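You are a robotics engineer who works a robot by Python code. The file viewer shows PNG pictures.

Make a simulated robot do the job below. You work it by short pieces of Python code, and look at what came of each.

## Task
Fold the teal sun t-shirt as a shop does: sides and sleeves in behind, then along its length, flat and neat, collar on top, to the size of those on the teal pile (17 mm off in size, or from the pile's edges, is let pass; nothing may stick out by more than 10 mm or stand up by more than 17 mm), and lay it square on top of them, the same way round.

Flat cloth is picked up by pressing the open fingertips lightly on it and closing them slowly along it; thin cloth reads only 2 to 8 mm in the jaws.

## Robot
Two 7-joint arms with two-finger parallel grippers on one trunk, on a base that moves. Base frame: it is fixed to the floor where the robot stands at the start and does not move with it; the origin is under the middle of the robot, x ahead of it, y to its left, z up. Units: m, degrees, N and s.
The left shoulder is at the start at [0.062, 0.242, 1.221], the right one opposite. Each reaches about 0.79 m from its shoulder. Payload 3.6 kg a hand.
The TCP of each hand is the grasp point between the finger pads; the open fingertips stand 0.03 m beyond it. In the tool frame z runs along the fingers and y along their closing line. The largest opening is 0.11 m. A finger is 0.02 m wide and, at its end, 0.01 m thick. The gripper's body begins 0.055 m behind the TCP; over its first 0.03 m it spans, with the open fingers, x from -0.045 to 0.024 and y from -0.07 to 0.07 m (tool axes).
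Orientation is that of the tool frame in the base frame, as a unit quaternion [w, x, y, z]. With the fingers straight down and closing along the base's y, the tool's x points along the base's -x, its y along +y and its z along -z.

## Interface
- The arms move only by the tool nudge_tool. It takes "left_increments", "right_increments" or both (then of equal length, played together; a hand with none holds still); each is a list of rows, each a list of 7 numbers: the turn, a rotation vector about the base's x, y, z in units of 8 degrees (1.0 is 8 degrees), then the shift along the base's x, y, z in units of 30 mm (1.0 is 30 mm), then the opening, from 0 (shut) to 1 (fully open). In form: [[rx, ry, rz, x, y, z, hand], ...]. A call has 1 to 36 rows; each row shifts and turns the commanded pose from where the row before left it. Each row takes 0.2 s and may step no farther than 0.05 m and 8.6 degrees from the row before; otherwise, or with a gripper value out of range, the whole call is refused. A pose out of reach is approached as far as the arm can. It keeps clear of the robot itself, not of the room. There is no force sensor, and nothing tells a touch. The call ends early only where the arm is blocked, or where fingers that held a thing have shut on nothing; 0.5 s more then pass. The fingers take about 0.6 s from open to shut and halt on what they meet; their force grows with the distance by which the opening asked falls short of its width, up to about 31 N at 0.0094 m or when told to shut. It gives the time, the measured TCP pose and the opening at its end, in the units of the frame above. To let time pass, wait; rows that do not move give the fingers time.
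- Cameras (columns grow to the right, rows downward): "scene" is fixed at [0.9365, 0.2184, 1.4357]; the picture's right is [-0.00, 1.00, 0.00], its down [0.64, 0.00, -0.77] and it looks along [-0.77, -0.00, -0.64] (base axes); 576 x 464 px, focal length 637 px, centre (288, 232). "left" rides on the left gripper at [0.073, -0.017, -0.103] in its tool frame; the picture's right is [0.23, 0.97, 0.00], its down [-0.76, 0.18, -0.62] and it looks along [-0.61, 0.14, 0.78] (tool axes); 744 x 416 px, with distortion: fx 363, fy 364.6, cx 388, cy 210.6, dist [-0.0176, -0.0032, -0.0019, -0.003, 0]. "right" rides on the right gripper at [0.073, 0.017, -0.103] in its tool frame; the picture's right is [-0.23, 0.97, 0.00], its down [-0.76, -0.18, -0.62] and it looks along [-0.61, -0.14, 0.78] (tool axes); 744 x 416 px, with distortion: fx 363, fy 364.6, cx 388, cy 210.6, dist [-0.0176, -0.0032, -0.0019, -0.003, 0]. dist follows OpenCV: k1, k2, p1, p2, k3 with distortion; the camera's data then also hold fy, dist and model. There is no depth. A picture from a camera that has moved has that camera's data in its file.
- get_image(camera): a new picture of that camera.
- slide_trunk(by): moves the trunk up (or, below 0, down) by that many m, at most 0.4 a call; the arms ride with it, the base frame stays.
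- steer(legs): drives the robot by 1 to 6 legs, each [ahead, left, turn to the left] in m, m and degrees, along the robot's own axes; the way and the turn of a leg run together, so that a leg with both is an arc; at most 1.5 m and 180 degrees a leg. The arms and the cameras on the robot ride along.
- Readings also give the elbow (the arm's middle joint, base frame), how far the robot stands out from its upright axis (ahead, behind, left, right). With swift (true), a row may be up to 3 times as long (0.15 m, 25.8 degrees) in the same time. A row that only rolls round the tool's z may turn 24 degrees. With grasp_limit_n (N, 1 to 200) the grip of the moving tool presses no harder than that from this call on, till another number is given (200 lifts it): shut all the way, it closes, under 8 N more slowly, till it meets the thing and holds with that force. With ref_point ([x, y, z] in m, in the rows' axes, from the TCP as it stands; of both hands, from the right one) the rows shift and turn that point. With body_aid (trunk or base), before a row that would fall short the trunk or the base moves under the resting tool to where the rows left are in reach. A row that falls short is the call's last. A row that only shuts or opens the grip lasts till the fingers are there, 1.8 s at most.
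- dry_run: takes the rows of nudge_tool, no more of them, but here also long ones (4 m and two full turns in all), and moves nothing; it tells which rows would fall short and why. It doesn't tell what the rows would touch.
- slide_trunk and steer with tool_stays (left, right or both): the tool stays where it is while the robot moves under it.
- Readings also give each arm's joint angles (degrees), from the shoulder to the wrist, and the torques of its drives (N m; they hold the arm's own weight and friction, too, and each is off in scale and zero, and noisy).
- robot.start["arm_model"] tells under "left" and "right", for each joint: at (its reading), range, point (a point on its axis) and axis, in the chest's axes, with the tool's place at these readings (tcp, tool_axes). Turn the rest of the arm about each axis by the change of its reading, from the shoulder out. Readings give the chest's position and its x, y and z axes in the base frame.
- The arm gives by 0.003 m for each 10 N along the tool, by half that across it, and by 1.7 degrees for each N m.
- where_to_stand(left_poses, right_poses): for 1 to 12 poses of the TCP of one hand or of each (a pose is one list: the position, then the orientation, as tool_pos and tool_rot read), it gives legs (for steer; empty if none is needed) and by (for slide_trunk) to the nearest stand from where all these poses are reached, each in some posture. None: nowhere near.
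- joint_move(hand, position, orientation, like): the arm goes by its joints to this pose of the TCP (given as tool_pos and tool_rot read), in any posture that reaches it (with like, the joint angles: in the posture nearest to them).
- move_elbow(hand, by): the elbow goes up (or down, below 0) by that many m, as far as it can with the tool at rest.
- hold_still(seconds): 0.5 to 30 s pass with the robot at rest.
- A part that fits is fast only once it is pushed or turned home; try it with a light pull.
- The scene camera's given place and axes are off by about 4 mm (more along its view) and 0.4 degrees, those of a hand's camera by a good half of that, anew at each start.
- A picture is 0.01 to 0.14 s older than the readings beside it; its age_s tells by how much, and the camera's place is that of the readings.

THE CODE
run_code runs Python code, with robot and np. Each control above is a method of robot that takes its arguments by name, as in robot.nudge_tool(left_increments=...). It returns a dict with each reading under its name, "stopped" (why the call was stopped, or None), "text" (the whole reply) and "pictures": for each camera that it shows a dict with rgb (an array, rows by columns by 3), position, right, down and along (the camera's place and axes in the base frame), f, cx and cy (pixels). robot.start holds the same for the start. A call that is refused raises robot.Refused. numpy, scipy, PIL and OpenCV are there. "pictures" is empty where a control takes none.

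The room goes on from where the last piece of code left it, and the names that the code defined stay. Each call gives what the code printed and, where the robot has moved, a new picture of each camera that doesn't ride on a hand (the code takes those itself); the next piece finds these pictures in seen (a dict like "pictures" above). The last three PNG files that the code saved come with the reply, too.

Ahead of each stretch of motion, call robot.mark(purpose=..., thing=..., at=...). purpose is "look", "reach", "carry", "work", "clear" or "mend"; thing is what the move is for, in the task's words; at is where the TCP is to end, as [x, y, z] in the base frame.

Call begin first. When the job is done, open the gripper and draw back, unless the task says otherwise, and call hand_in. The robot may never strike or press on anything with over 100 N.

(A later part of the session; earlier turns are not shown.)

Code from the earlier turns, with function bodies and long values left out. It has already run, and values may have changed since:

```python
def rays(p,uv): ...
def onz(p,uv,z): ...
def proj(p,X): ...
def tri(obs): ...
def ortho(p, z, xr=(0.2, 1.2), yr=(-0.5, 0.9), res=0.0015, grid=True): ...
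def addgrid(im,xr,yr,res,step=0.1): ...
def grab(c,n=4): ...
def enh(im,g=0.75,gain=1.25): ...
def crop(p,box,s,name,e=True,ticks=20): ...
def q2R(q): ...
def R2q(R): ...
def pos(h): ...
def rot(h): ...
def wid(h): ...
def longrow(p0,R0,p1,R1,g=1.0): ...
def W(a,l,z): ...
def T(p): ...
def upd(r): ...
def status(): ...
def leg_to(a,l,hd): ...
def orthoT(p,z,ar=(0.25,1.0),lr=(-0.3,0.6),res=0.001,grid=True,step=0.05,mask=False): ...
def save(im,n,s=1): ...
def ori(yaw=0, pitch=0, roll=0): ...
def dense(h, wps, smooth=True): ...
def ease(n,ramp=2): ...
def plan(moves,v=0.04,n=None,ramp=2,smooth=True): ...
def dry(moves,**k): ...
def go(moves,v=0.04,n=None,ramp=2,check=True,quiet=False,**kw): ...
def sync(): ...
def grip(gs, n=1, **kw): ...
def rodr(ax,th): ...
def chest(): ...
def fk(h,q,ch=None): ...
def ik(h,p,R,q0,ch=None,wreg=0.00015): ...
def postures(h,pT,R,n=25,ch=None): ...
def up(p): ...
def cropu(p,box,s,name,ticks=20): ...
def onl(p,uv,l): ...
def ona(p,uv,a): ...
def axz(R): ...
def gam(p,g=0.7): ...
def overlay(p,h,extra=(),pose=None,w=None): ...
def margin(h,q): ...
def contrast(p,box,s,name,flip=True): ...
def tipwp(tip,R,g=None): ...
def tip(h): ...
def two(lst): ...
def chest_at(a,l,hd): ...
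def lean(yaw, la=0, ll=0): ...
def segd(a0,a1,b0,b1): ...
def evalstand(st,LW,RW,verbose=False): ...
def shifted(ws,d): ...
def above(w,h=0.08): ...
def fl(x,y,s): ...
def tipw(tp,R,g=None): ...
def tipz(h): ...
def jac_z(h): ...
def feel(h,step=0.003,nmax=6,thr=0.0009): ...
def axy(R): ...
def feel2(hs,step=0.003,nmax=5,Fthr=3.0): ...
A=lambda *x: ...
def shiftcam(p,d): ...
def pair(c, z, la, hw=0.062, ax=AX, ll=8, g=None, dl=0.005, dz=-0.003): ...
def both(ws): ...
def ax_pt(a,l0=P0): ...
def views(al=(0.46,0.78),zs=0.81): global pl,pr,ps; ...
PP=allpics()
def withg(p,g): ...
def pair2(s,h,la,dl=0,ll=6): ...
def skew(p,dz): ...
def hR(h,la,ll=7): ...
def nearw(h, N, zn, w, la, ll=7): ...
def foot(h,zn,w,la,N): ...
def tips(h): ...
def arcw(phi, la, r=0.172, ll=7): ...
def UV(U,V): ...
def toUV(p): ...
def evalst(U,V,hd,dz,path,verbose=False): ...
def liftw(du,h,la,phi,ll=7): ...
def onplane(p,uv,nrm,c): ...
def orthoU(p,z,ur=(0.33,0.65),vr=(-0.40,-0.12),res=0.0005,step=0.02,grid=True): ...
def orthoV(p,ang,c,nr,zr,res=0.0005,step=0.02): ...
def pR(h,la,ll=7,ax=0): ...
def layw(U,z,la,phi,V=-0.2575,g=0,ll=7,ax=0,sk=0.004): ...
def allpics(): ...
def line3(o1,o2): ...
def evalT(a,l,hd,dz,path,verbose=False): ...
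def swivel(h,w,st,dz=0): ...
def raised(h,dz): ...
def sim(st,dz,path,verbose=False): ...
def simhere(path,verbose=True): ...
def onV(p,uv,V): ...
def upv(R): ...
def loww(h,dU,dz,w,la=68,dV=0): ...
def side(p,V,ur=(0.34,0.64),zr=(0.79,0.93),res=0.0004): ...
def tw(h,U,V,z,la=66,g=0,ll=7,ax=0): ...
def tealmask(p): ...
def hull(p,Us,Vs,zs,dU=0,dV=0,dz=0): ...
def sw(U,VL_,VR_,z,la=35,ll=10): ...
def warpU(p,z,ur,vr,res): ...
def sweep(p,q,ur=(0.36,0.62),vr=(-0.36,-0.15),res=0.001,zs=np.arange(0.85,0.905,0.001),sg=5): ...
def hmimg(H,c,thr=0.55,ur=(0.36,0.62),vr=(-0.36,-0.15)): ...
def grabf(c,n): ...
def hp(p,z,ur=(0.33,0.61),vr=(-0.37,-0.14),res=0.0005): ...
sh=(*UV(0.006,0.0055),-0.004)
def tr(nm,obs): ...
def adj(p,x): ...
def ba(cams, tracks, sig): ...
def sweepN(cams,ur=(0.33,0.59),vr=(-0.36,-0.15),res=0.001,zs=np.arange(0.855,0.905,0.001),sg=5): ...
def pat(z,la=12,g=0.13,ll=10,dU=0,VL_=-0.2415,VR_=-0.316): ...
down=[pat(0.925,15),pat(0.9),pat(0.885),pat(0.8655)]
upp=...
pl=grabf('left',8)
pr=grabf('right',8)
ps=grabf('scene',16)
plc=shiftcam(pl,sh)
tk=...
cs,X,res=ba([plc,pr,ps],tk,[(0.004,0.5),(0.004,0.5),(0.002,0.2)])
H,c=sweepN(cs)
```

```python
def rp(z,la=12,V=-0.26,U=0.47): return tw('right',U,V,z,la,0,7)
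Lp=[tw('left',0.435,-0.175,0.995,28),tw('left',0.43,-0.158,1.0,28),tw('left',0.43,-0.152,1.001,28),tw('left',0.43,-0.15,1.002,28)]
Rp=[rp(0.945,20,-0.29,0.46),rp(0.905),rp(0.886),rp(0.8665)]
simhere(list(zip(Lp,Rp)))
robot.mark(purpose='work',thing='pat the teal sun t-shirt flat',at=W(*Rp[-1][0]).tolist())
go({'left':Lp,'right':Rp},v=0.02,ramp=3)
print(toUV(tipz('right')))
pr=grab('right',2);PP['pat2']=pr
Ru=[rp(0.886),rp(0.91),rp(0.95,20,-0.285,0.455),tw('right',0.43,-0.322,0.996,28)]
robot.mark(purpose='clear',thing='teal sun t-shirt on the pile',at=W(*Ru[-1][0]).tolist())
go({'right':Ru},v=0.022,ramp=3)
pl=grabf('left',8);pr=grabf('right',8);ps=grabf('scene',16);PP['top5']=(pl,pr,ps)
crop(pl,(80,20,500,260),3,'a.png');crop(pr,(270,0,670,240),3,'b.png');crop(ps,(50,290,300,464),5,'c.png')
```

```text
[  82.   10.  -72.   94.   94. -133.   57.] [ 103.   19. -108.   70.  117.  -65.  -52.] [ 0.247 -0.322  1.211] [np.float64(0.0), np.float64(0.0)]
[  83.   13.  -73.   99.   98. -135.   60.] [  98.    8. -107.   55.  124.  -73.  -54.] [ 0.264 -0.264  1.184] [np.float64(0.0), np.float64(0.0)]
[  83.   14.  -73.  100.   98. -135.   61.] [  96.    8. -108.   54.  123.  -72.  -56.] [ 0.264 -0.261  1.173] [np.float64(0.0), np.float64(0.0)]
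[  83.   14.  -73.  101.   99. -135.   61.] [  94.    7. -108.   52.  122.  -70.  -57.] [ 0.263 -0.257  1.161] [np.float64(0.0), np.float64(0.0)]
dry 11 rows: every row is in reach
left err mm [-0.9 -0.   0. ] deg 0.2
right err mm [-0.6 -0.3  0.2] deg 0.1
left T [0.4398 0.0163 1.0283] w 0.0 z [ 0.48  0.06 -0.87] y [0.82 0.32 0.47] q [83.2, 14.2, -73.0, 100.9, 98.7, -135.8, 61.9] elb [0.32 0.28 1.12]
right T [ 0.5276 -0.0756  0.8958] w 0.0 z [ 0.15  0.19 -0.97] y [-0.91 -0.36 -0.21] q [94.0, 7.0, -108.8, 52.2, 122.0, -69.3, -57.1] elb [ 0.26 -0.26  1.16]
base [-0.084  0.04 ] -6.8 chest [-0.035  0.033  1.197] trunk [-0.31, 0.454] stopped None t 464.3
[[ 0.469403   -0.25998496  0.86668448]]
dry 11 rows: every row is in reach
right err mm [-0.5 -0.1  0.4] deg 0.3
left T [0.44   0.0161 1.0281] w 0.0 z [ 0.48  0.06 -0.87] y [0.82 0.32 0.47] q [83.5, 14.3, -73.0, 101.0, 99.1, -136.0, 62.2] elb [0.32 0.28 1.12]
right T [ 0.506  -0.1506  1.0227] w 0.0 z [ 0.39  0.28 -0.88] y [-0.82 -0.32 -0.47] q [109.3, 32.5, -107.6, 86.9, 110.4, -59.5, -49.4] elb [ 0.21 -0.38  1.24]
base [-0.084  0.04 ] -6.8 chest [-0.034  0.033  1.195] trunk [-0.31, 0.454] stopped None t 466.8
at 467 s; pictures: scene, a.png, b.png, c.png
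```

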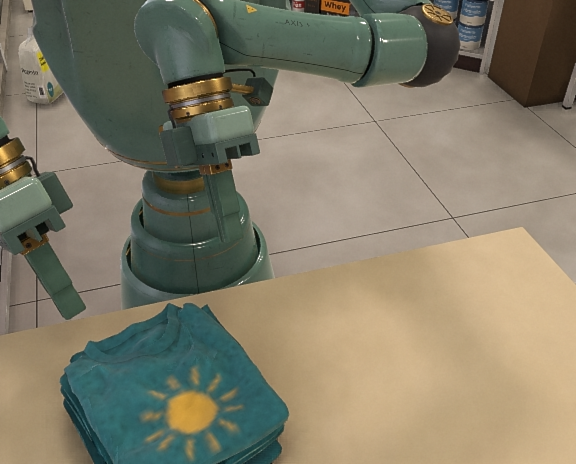

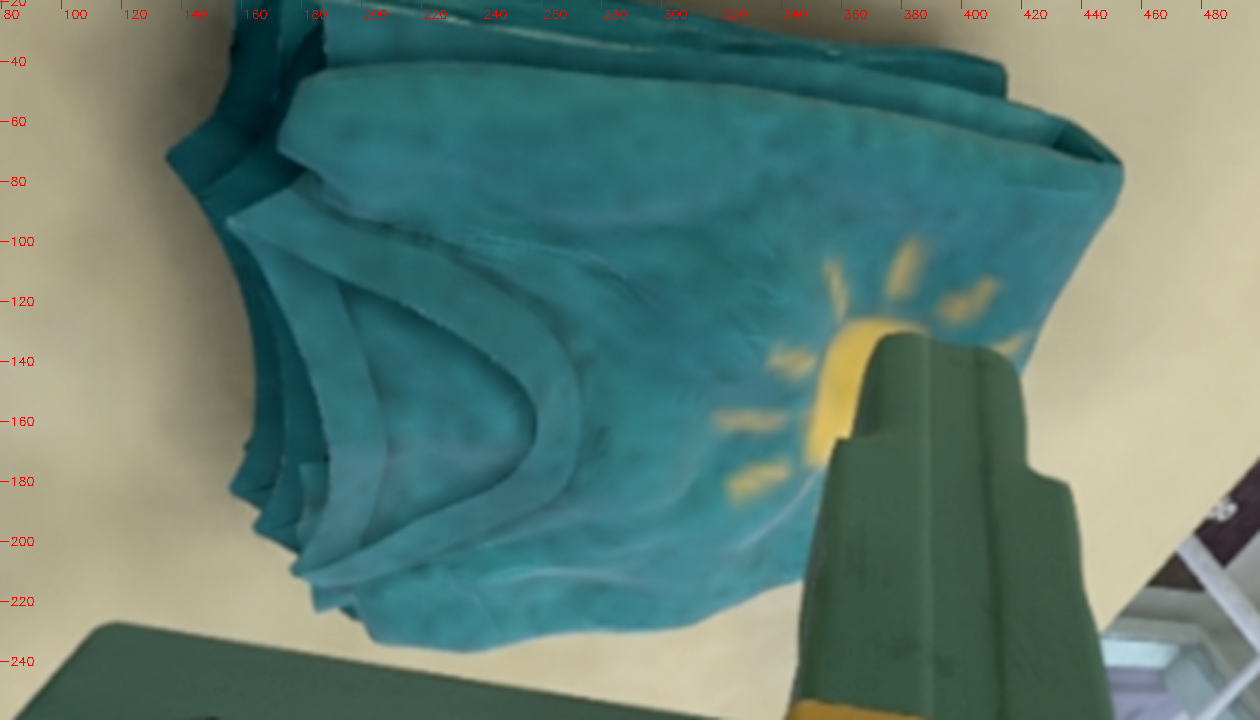

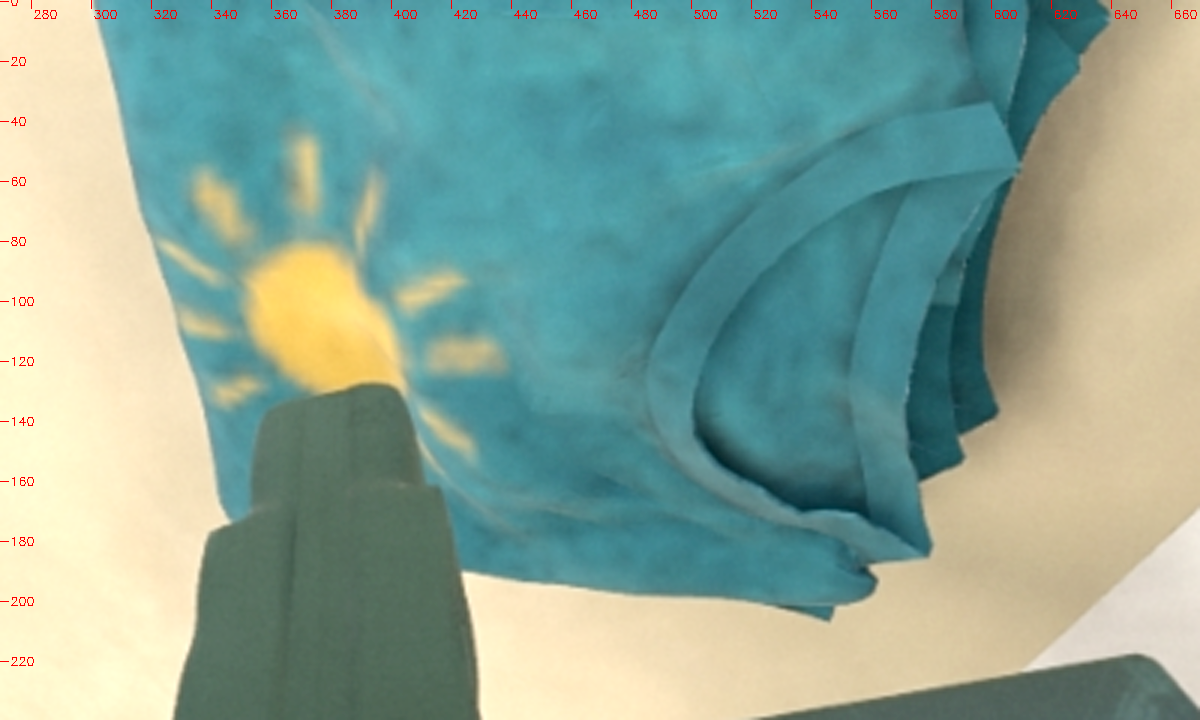

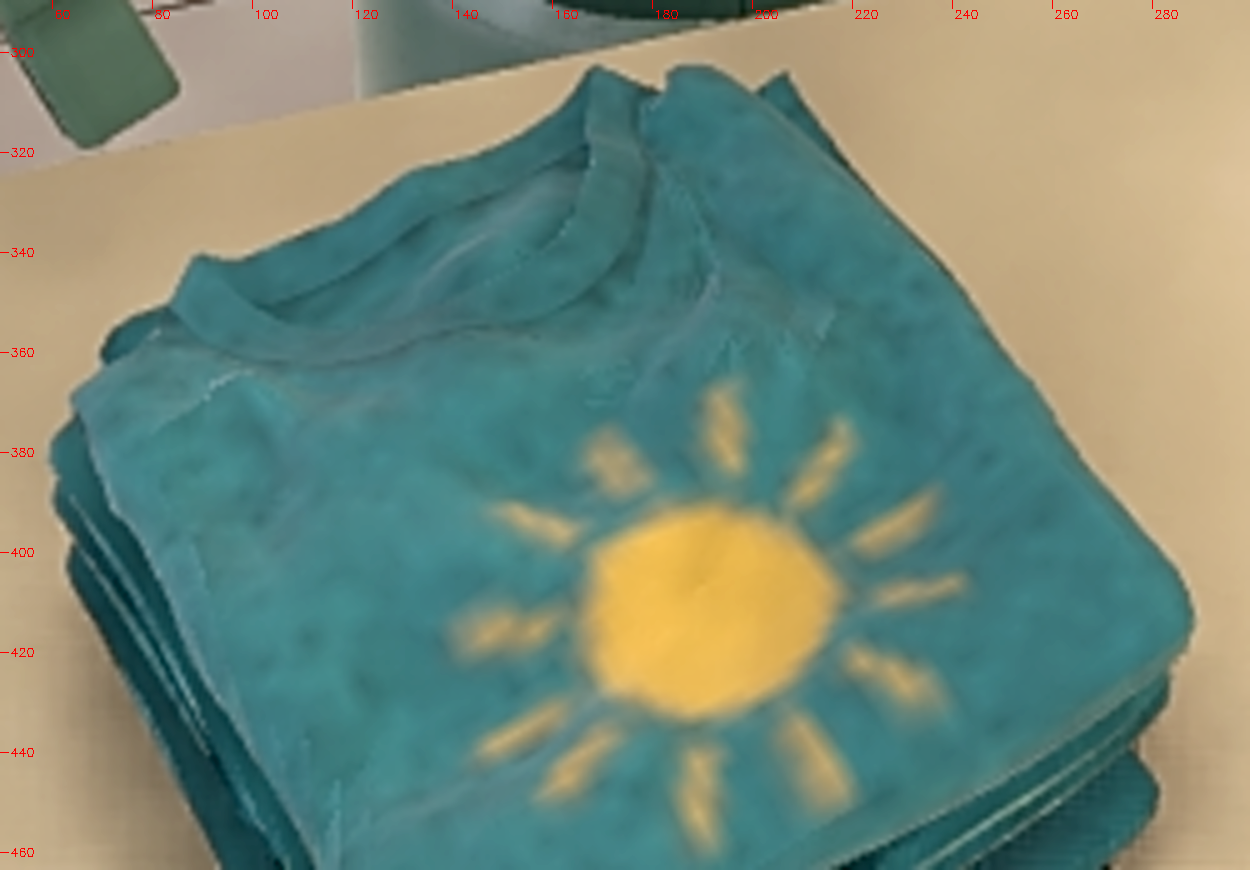

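```python
plc=shiftcam(pl,sh)
tk=[{0:(135,72),1:(602.5,137)},{0:(156,182.5),1:(639,5)},{0:(163.5,195),1:(630,22)},{0:(155,93),1:(580,184),2:(168.5,302.8)},{0:(176.5,209),1:(610,56),2:(88.7,340.6)},{0:(179.5,174),1:(589,101)},
{0:(329,160),1:(425,118),2:(173,382)},{0:(332,180),1:(413,96),2:(157,394)},{0:(343,140),1:(419,143),2:(194,375)},{0:(358,115),2:(214,383)},{1:(393,69),2:(150,415)},{1:(371,57),2:(154,436)},{1:(343,68),2:(165,441)},{0:(382,109),2:(229,394)},{0:(403,119),2:(233,408)},{1:(348,130),2:(228,425)},{1:(334,87),2:(189,448)},{1:(546,206),2:(207,304),0:(187,22)},{0:(172,69),1:(562,192),2:(183,305)}]
cs,X,res=ba([plc,pr,ps],tk,[(0.004,0.5),(0.004,0.5),(0.002,0.2)]);print(X.round(4));print(np.abs(res[:-18]).max(),np.sqrt((res[:-18]**2).mean()))
H,c=sweepN(cs);PP['H5']=(H,c);PP['cs5']=cs
save(np.hstack([hmimg(*PP['H4'],0.25,(0.33,0.59)),hmimg(H,c,0.25,(0.33,0.59))]),'o.png',1.1)
print(np.percentile(H[c>0.35],[10,50,90,97]));print(np.where(c>0.3,np.round((H-0.8)*1000),0)[20:-20:10,20:-20:10].astype(int))
save(np.hstack([orthoU(p,0.868,(0.32,0.6),(-0.38,-0.13),0.00045) for p in cs]),'a.png',1.0)
save(np.vstack([enh(PP['pat'][1]['rgb']),enh(PP['pat2']['rgb'])]),'h.png',1.5)
```

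```text
[[ 0.344  -0.2039  0.8233]
 [ 0.3387 -0.3031  0.8247]
 [ 0.3426 -0.301   0.8433]
 [ 0.3543 -0.193   0.8689]
 [ 0.3503 -0.2936  0.869 ]
 [ 0.3575 -0.2617  0.8648]
 [ 0.4681 -0.2523  0.8801]
 [ 0.4726 -0.2733  0.8829]
 [ 0.4761 -0.2305  0.8832]
 [ 0.4911 -0.2156  0.8724]
 [ 0.4873 -0.2908  0.8774]
 [ 0.507  -0.2977  0.8715]
 [ 0.5263 -0.2952  0.8834]
 [ 0.5124 -0.2112  0.8723]
 [ 0.5325 -0.2192  0.8773]
 [ 0.5469 -0.2353  0.8797]
 [ 0.5444 -0.2785  0.8798]
 [ 0.3777 -0.1542  0.8606]
 [ 0.3658 -0.1794  0.8661]]
1.7373315548036494 0.3866758009172322
[0.867 0.878 0.884 0.891]
[[  0   0   0   0   0  62  66   0   0   0   0   0   0   0   0   0   0]
 [  0   0  84  76   0  79  63  70   0   0   0   0   0   0   0   0   0]
 [ 73  72   0  95  82  81  81  80  79  79  81  81  81   0   0   0   0]
 [ 71  95  84  83  80  80  81  78  79  79  80  82  83  84  82   0   0]
 [ 70  84  83   0  90  64  79  77  78  79  79  80  84  83  82  80   0]
 [ 68   0  81   0  73  73   0  75  76  81  79  80  81  60  81   0   0]
 [ 67  81   0   0   0  82  71   0  57 100  78  75  60  72  91   0   0]
 [ 82  81  75  73  71  71  71  71  78  79  81  76  74  92  69 102   0]
 [  0  79  74  73  74  73   0   0  80  82  83  79  78  77   0   0   0]
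 [101  77  75   0  75  84  83  83  82  82  83  83  79  79   0 105  97]
 [  0  76  76   0  84  85  85  82  81  79  81  84   0   0  83  81  80]
 [ 93  76  77   0  84  85  85  74  80  78  80  84  86  85  83  82  82]
 [  0  77  77  79  84   0  82  83   0   0   0  84  85  85  83  82  82]
 [ 91  78  77  76   0  82   0  80  85  86   0  67  84   0   0  88   0]
 [105 104  76  75  75  75  75  77  84  85   0  83  83   0  77  76  77]
 [ 94  77  74  73  74  76  77  78  82  84  83  70   0   0  77  75  77]
 [ 83  74  73  73  64  76  82  82  83   0   0  77   0  78  77  76  77]
 [ 85  72  71  63  63  64  81  82   0   0   0  73  71  78  77   0  87]
 [ 87  72  70  62  62  79  79   0   0  70   0   0  70  69   0  76   0]
 [ 72  72  71  70  74  68  70  72  73  70  67  66  67  69  69  74  67]
 [  0   0  71  71  84  78  80  55  87  69  67  66  68  68  68  68   0]
 [ 62   0   0   0   0   0   0   0  71  82  79  64  79  57  67  69   0]]
at 467 s; pictures: o.png, a.png, h.png
```

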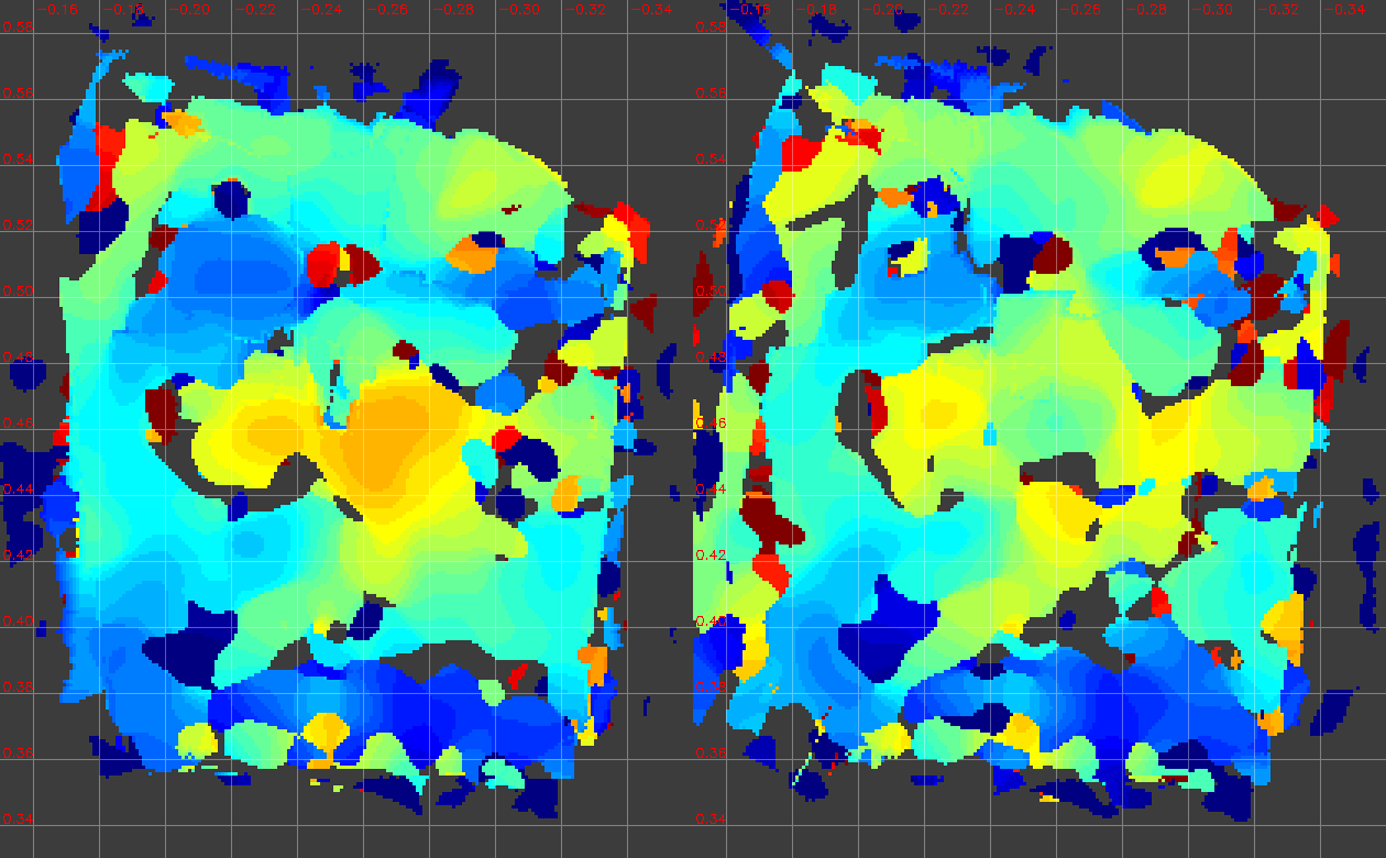

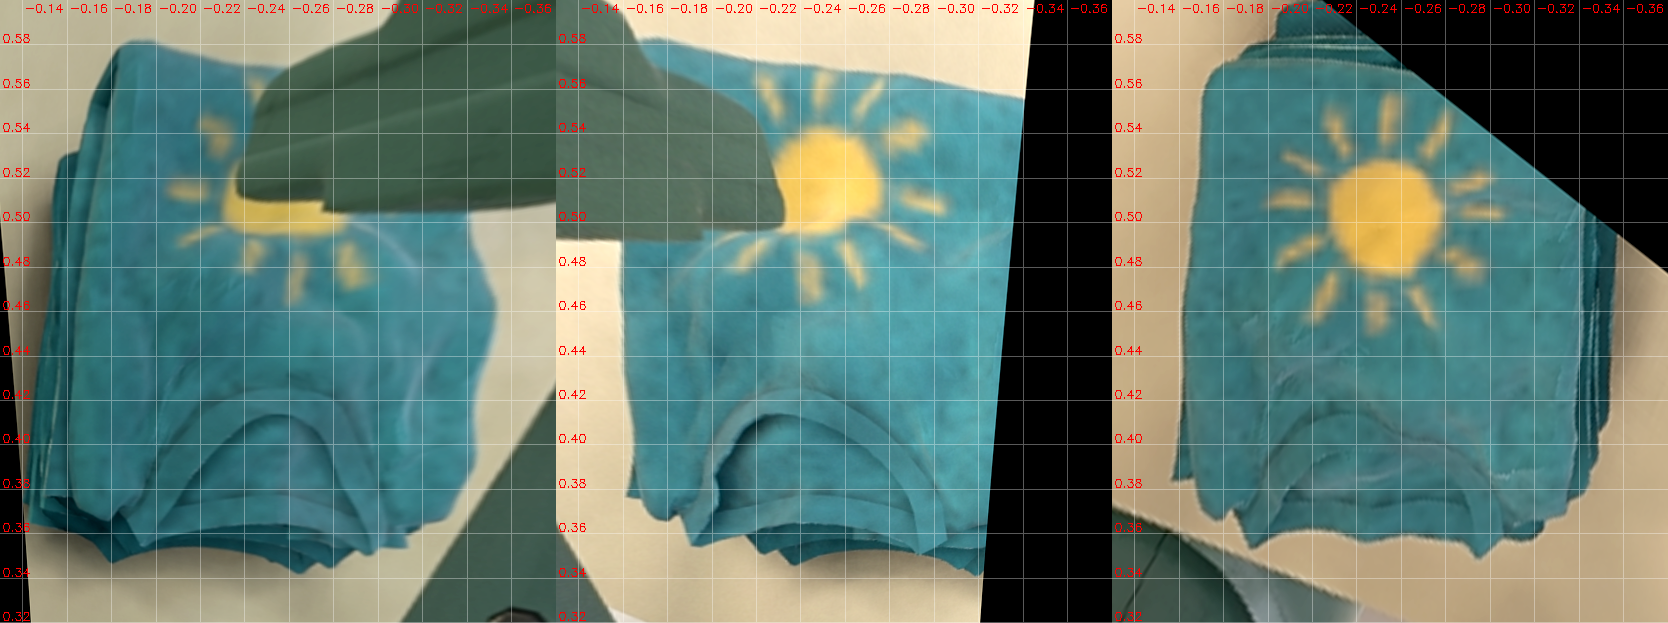

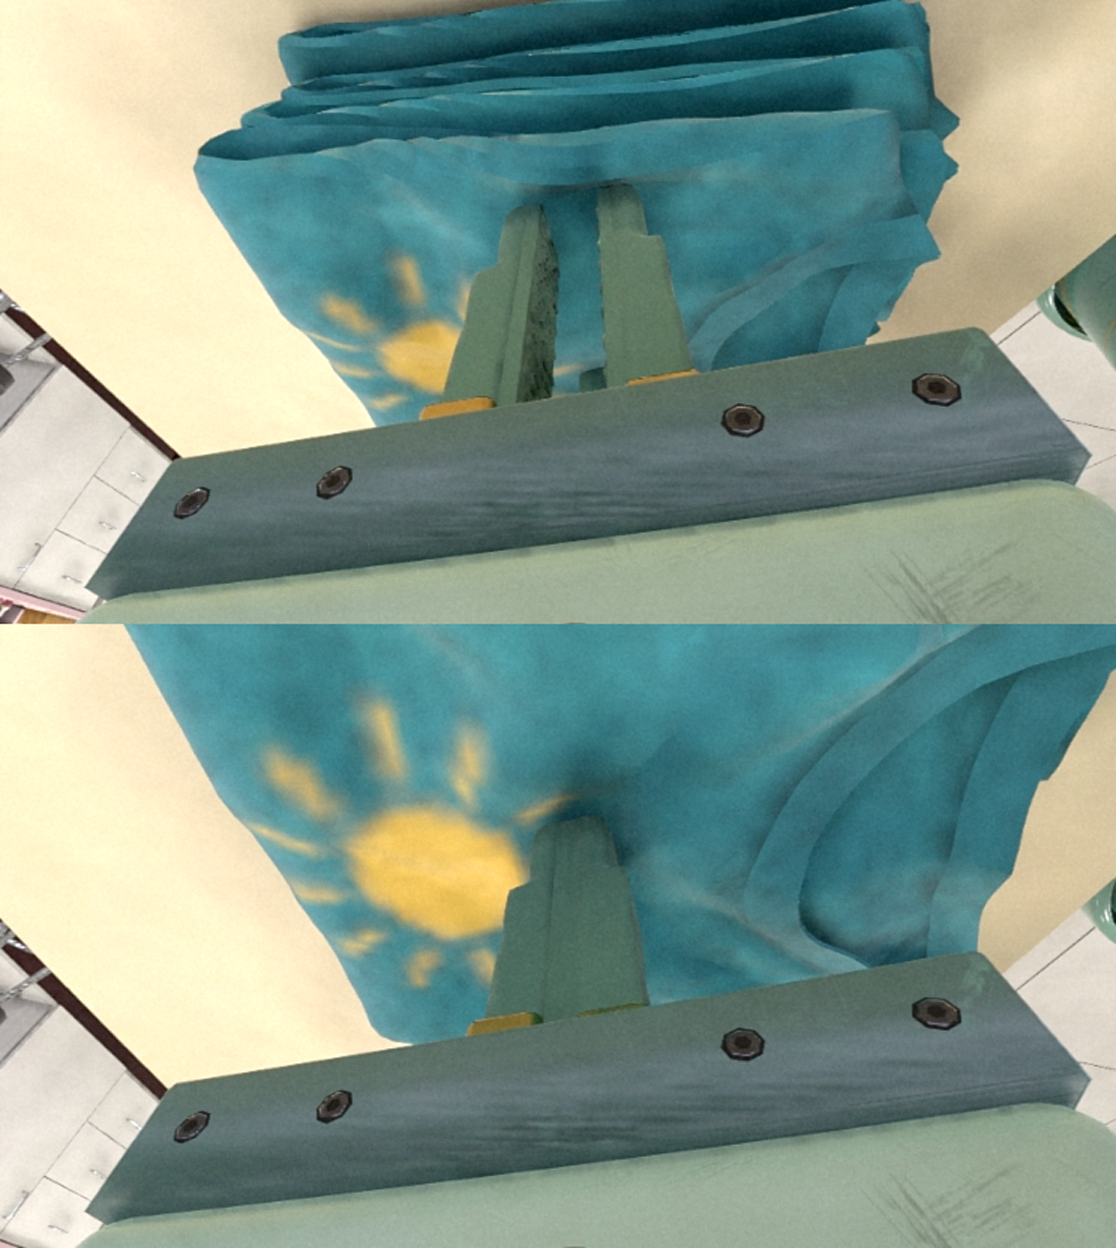

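```python
ppat=PP['pat'][1]
crop(ppat,(540,20,680,200),5,'a.png');crop(pl,(150,170,240,245),10,'b.png');crop(ps,(55,330,115,400),12,'c.png')
```

```text
at 467 s; pictures: a.png, b.png, c.png
```

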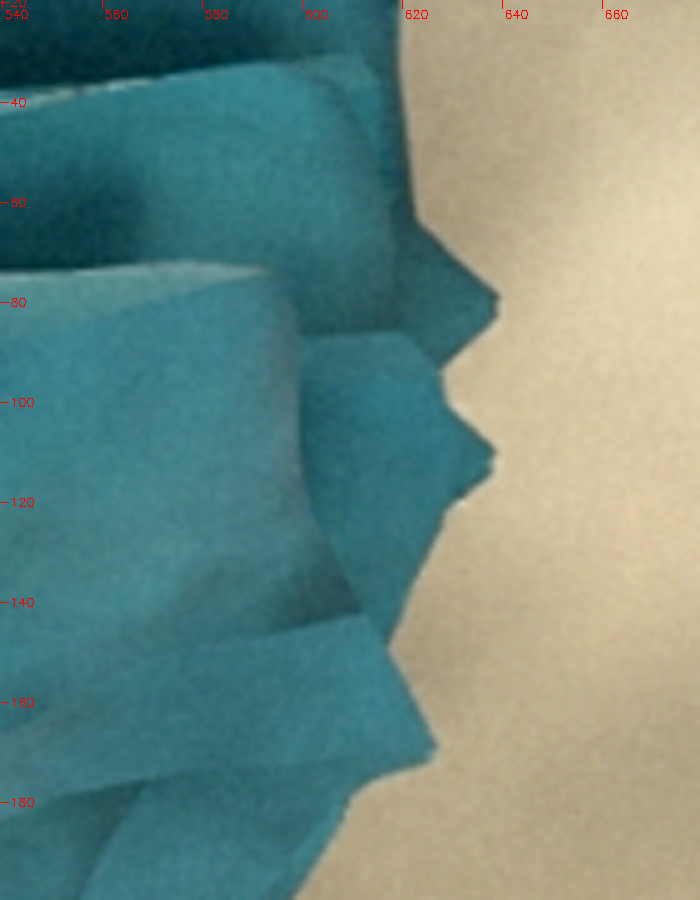

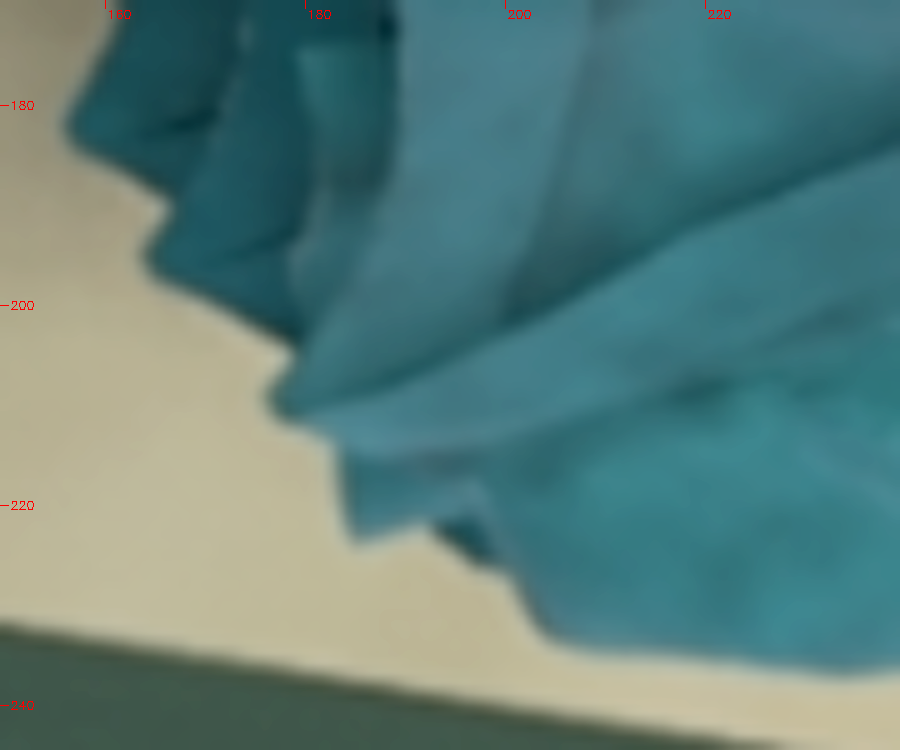

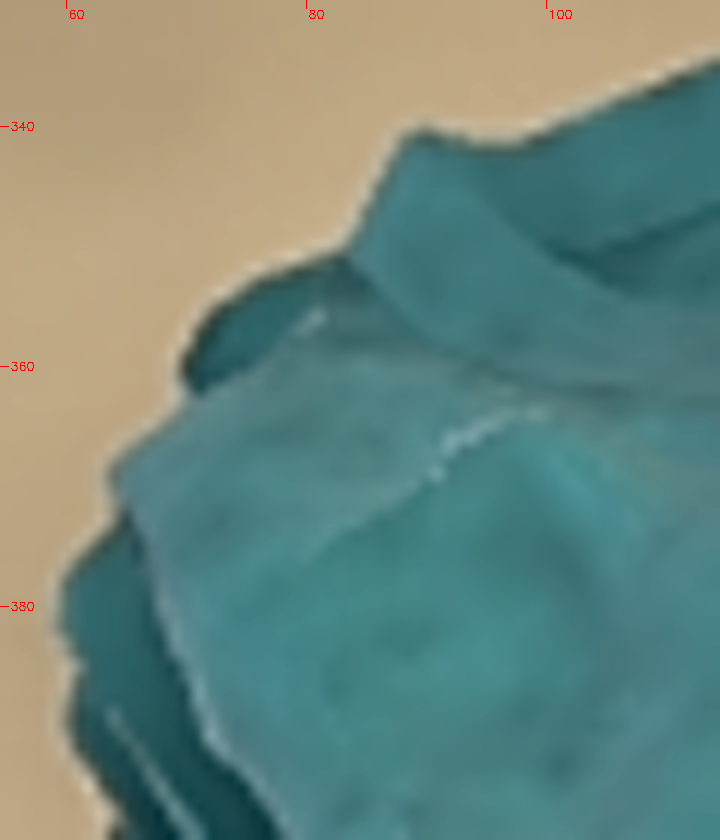

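```python
tk2=[dict(t) for t in tk]
tk2[1][3]=(639.5,81);tk2[2][3]=(639,112);tk2[4][3]=(627,169.5)
tk2+=[{0:(185,223.5),2:(72,354.5)},{2:(69.5,360),3:(621,87)},{2:(63.5,369),3:(595,75)},{2:(83,351),3:(612,143),1:(600,33.5)},{2:(59.5,380),3:(604,34)}]
cs2,X,res=ba([plc,pr,ps,ppat],tk2,[(0.004,0.5),(0.004,0.5),(0.002,0.2),(0.005,0.6)])
th=np.radians(4.0)
def PF(X):
    X=np.atleast_2d(X);a=X[:,0]-0.3463;b=X[:,1]+0.2518
    return np.c_[a*np.cos(th)-b*np.sin(th),a*np.sin(th)+b*np.cos(th),X[:,2]].round(4)
names=['pile mid neckL','pile mid neckR','pile top neckR','neckL','neckR','flap']+['ray']*11+['hemL','shL','hemR top','hemR low','shR','collarbaseR','pile top shR']
for n,x in zip(names,PF(X)):
    if n!='ray':print(n,x)
print('rms',np.sqrt((res[:-24]**2).mean()))
oz=lambda p,uv,z:PF(toUV(T(onz(p,A(*uv),z))))
print('far right: mine',oz(cs2[3],[(129.5,110),(135,97)],0.873),'pile top',oz(cs2[3],[(160,83)],0.85),'mid',oz(cs2[3],[(187,63)],0.83),'bottom',oz(cs2[3],[(185,28)],0.812))
print('far left: mine',oz(cs2[0],[(454,77)],0.877),oz(cs2[0],[(435,59)],0.862),'pile',oz(cs2[0],[(415,43)],0.832))
print('scene far edge mine',oz(cs2[2],[(287,414),(284,422),(250,443),(216,461)],0.868),'pile top',oz(cs2[2],[(282,431),(255,448),(232,461)],0.847))
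print('scene left edge',oz(cs2[2],[(222,327),(244,351),(265,385),(283,403)],0.873),'right edge',oz(cs2[2],[(72,391),(88,420),(110,458)],0.873),'pile right',oz(cs2[2],[(66,392),(90,437)],0.848))
s0=adj(PP['scene_pile'],np.zeros(6));th0=th
P0=lambda uv,z:toUV(T(onz(PP['scene_pile'],A(*uv),z))).round(4)
print('pile before: neck',P0([(87,373),(163,331)],0.846),'far',P0([(298,440),(275,456)],0.85),'left',P0([(215,338),(260,387),(295,422)],0.85),'right',P0([(66,405),(98,458)],0.85))
```

```text
pile mid neckL [-0.0055  0.047   0.8219]
pile mid neckR [-0.004  -0.0528  0.8237]
pile top neckR [-2.000e-04 -5.040e-02  8.425e-01]
neckL [0.004  0.0588 0.8676]
neckR [ 0.0072 -0.0423  0.8678]
flap [ 0.0121 -0.0099  0.8637]
hemL [0.0247 0.0992 0.8591]
shL [0.0146 0.0731 0.8647]
hemR top [ 0.012  -0.0657  0.8632]
hemR low [ 0.0158 -0.0716  0.8571]
shR [ 0.0278 -0.0811  0.8644]
collarbaseR [ 0.0151 -0.0533  0.865 ]
pile top shR [ 0.0241 -0.0874  0.8498]
rms 0.5308310377358461
far right: mine [[ 0.2082 -0.0804  0.873 ]
 [ 0.2003 -0.0863  0.873 ]] pile top [[ 0.2091 -0.0789  0.85  ]] mid [[ 0.2071 -0.0776  0.83  ]] bottom [[ 0.2128 -0.0872  0.812 ]]
far left: mine [[0.2195 0.087  0.877 ]] [[0.2056 0.0939 0.862 ]] pile [[0.2034 0.0929 0.832 ]]
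scene far edge mine [[0.2164 0.0897 0.868 ]
 [0.2225 0.0819 0.868 ]
 [0.2233 0.0407 0.868 ]
 [0.2213 0.0032 0.868 ]] pile top [[0.2188 0.0818 0.847 ]
 [0.2196 0.048  0.847 ]
 [0.2188 0.0213 0.847 ]]
scene left edge [[0.0795 0.0915 0.873 ]
 [0.1243 0.0941 0.873 ]
 [0.1764 0.0887 0.873 ]
 [0.2059 0.0919 0.873 ]] right edge [[ 0.068  -0.0839  0.873 ]
 [ 0.1113 -0.0828  0.873 ]
 [ 0.1638 -0.0807  0.873 ]] pile right [[ 0.0448 -0.0879  0.848 ]
 [ 0.1132 -0.0866  0.848 ]]
pile before: neck [[ 0.37   -0.3113  0.846 ]
 [ 0.3686 -0.2117  0.846 ]] far [[ 0.5877 -0.1783  0.85  ]
 [ 0.5874 -0.2079  0.85  ]] left [[ 0.4202 -0.1699  0.85  ]
 [ 0.5104 -0.1698  0.85  ]
 [ 0.5692 -0.1674  0.85  ]] right [[ 0.3991 -0.3482  0.85  ]
 [ 0.4786 -0.3487  0.85  ]]
at 467 s; pictures: none, as the robot has not moved
```

```python
end={h:[(T(pos(h))+A(-0.01,0.005,0.035),rot(h),0.7)] for h in('left','right')}
robot.mark(purpose='clear',thing='teal sun t-shirt on the pile',at=W(*(end['right'][0][0]+[-0.14,0.017,0])).tolist())
go(end,n=4,ramp=1,quiet=True)
r=upd(robot.steer(legs=[[-0.14,0,0]]));print(r['stopped']);sync();status()
pl=grab('left',3);pr=grab('right',3);ps=grabf('scene',8)
d=np.abs(ps['f32']-PP['top5'][2]['f32'])[345:464,55:300].mean();print('change on the stack',d)
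save(np.vstack([enh(pl['rgb']),enh(pr['rgb'])]),'h.png',1.3);crop(ps,(30,270,330,464),4,'c.png')
```

```text
dry 4 rows: every row is in reach
None
left T [0.2888 0.0384 1.0627] w 0.0768 z [ 0.48  0.06 -0.87] y [0.82 0.32 0.47] q [90.0, 15.4, -74.2, 103.5, 108.0, -138.3, 66.9] elb [0.18 0.31 1.16]
right T [ 0.3551 -0.1284  1.0577] w 0.0766 z [ 0.39  0.29 -0.88] y [-0.82 -0.32 -0.47] q [113.2, 33.5, -106.4, 89.8, 113.5, -63.4, -46.6] elb [ 0.06 -0.37  1.26]
base [-0.222  0.053] -6.7 chest [-0.175  0.05   1.195] trunk [-0.309, 0.455] stopped None t 469.9
change on the stack 5.188849
at 470 s; pictures: scene, h.png, c.png
```

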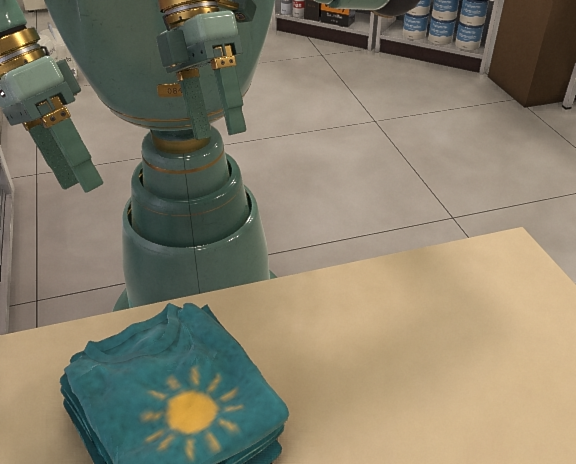

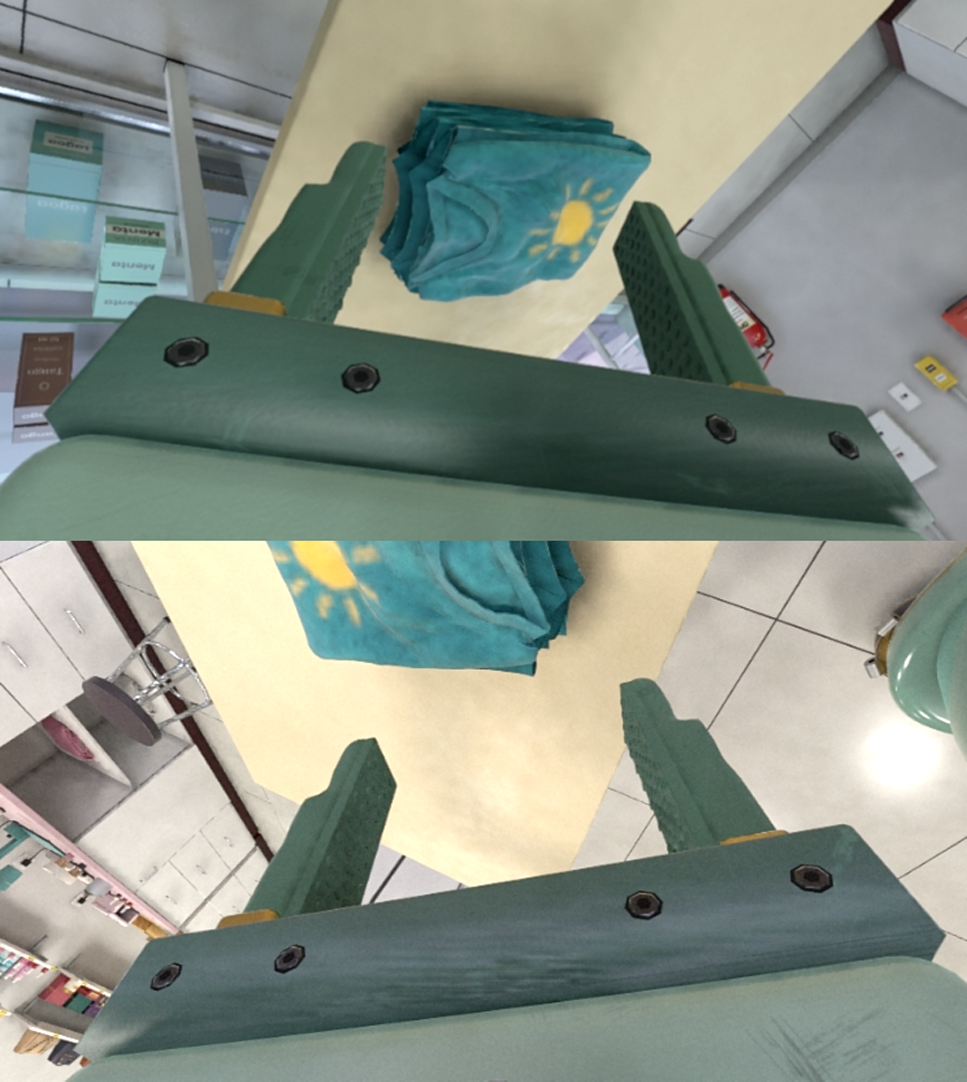

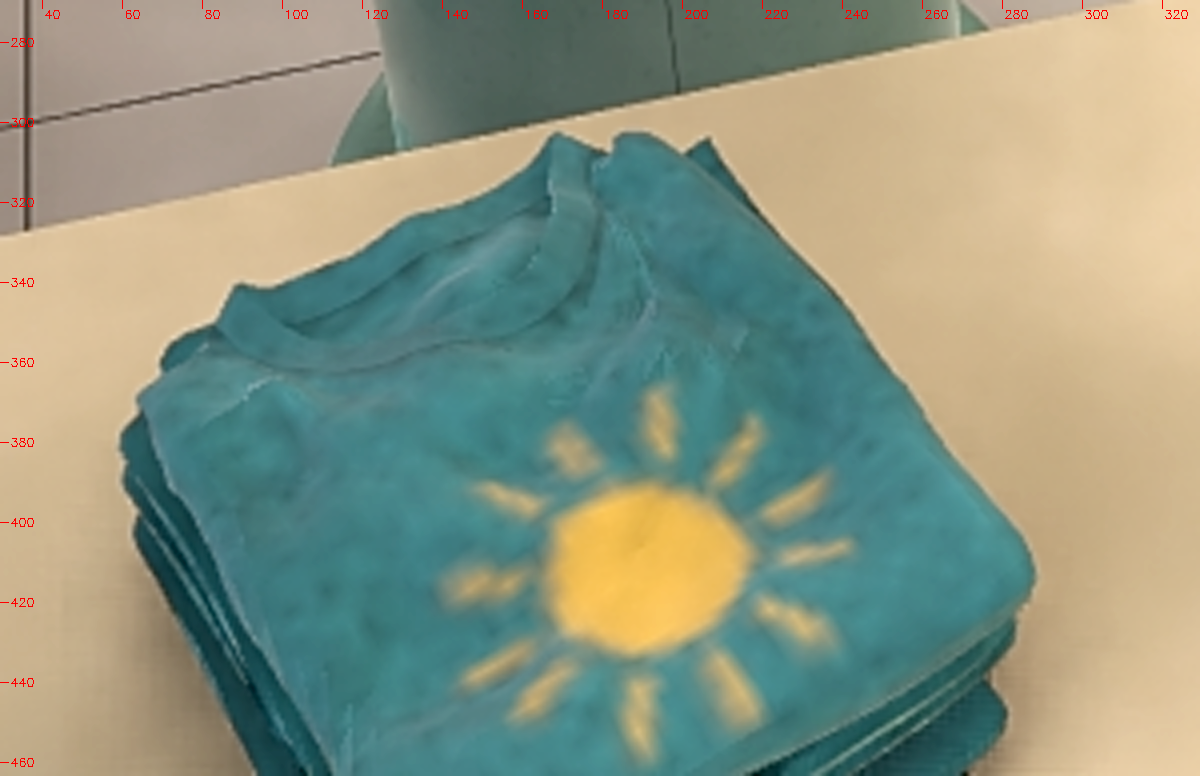

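Request:
hand_in()

```text
Handed in.
```

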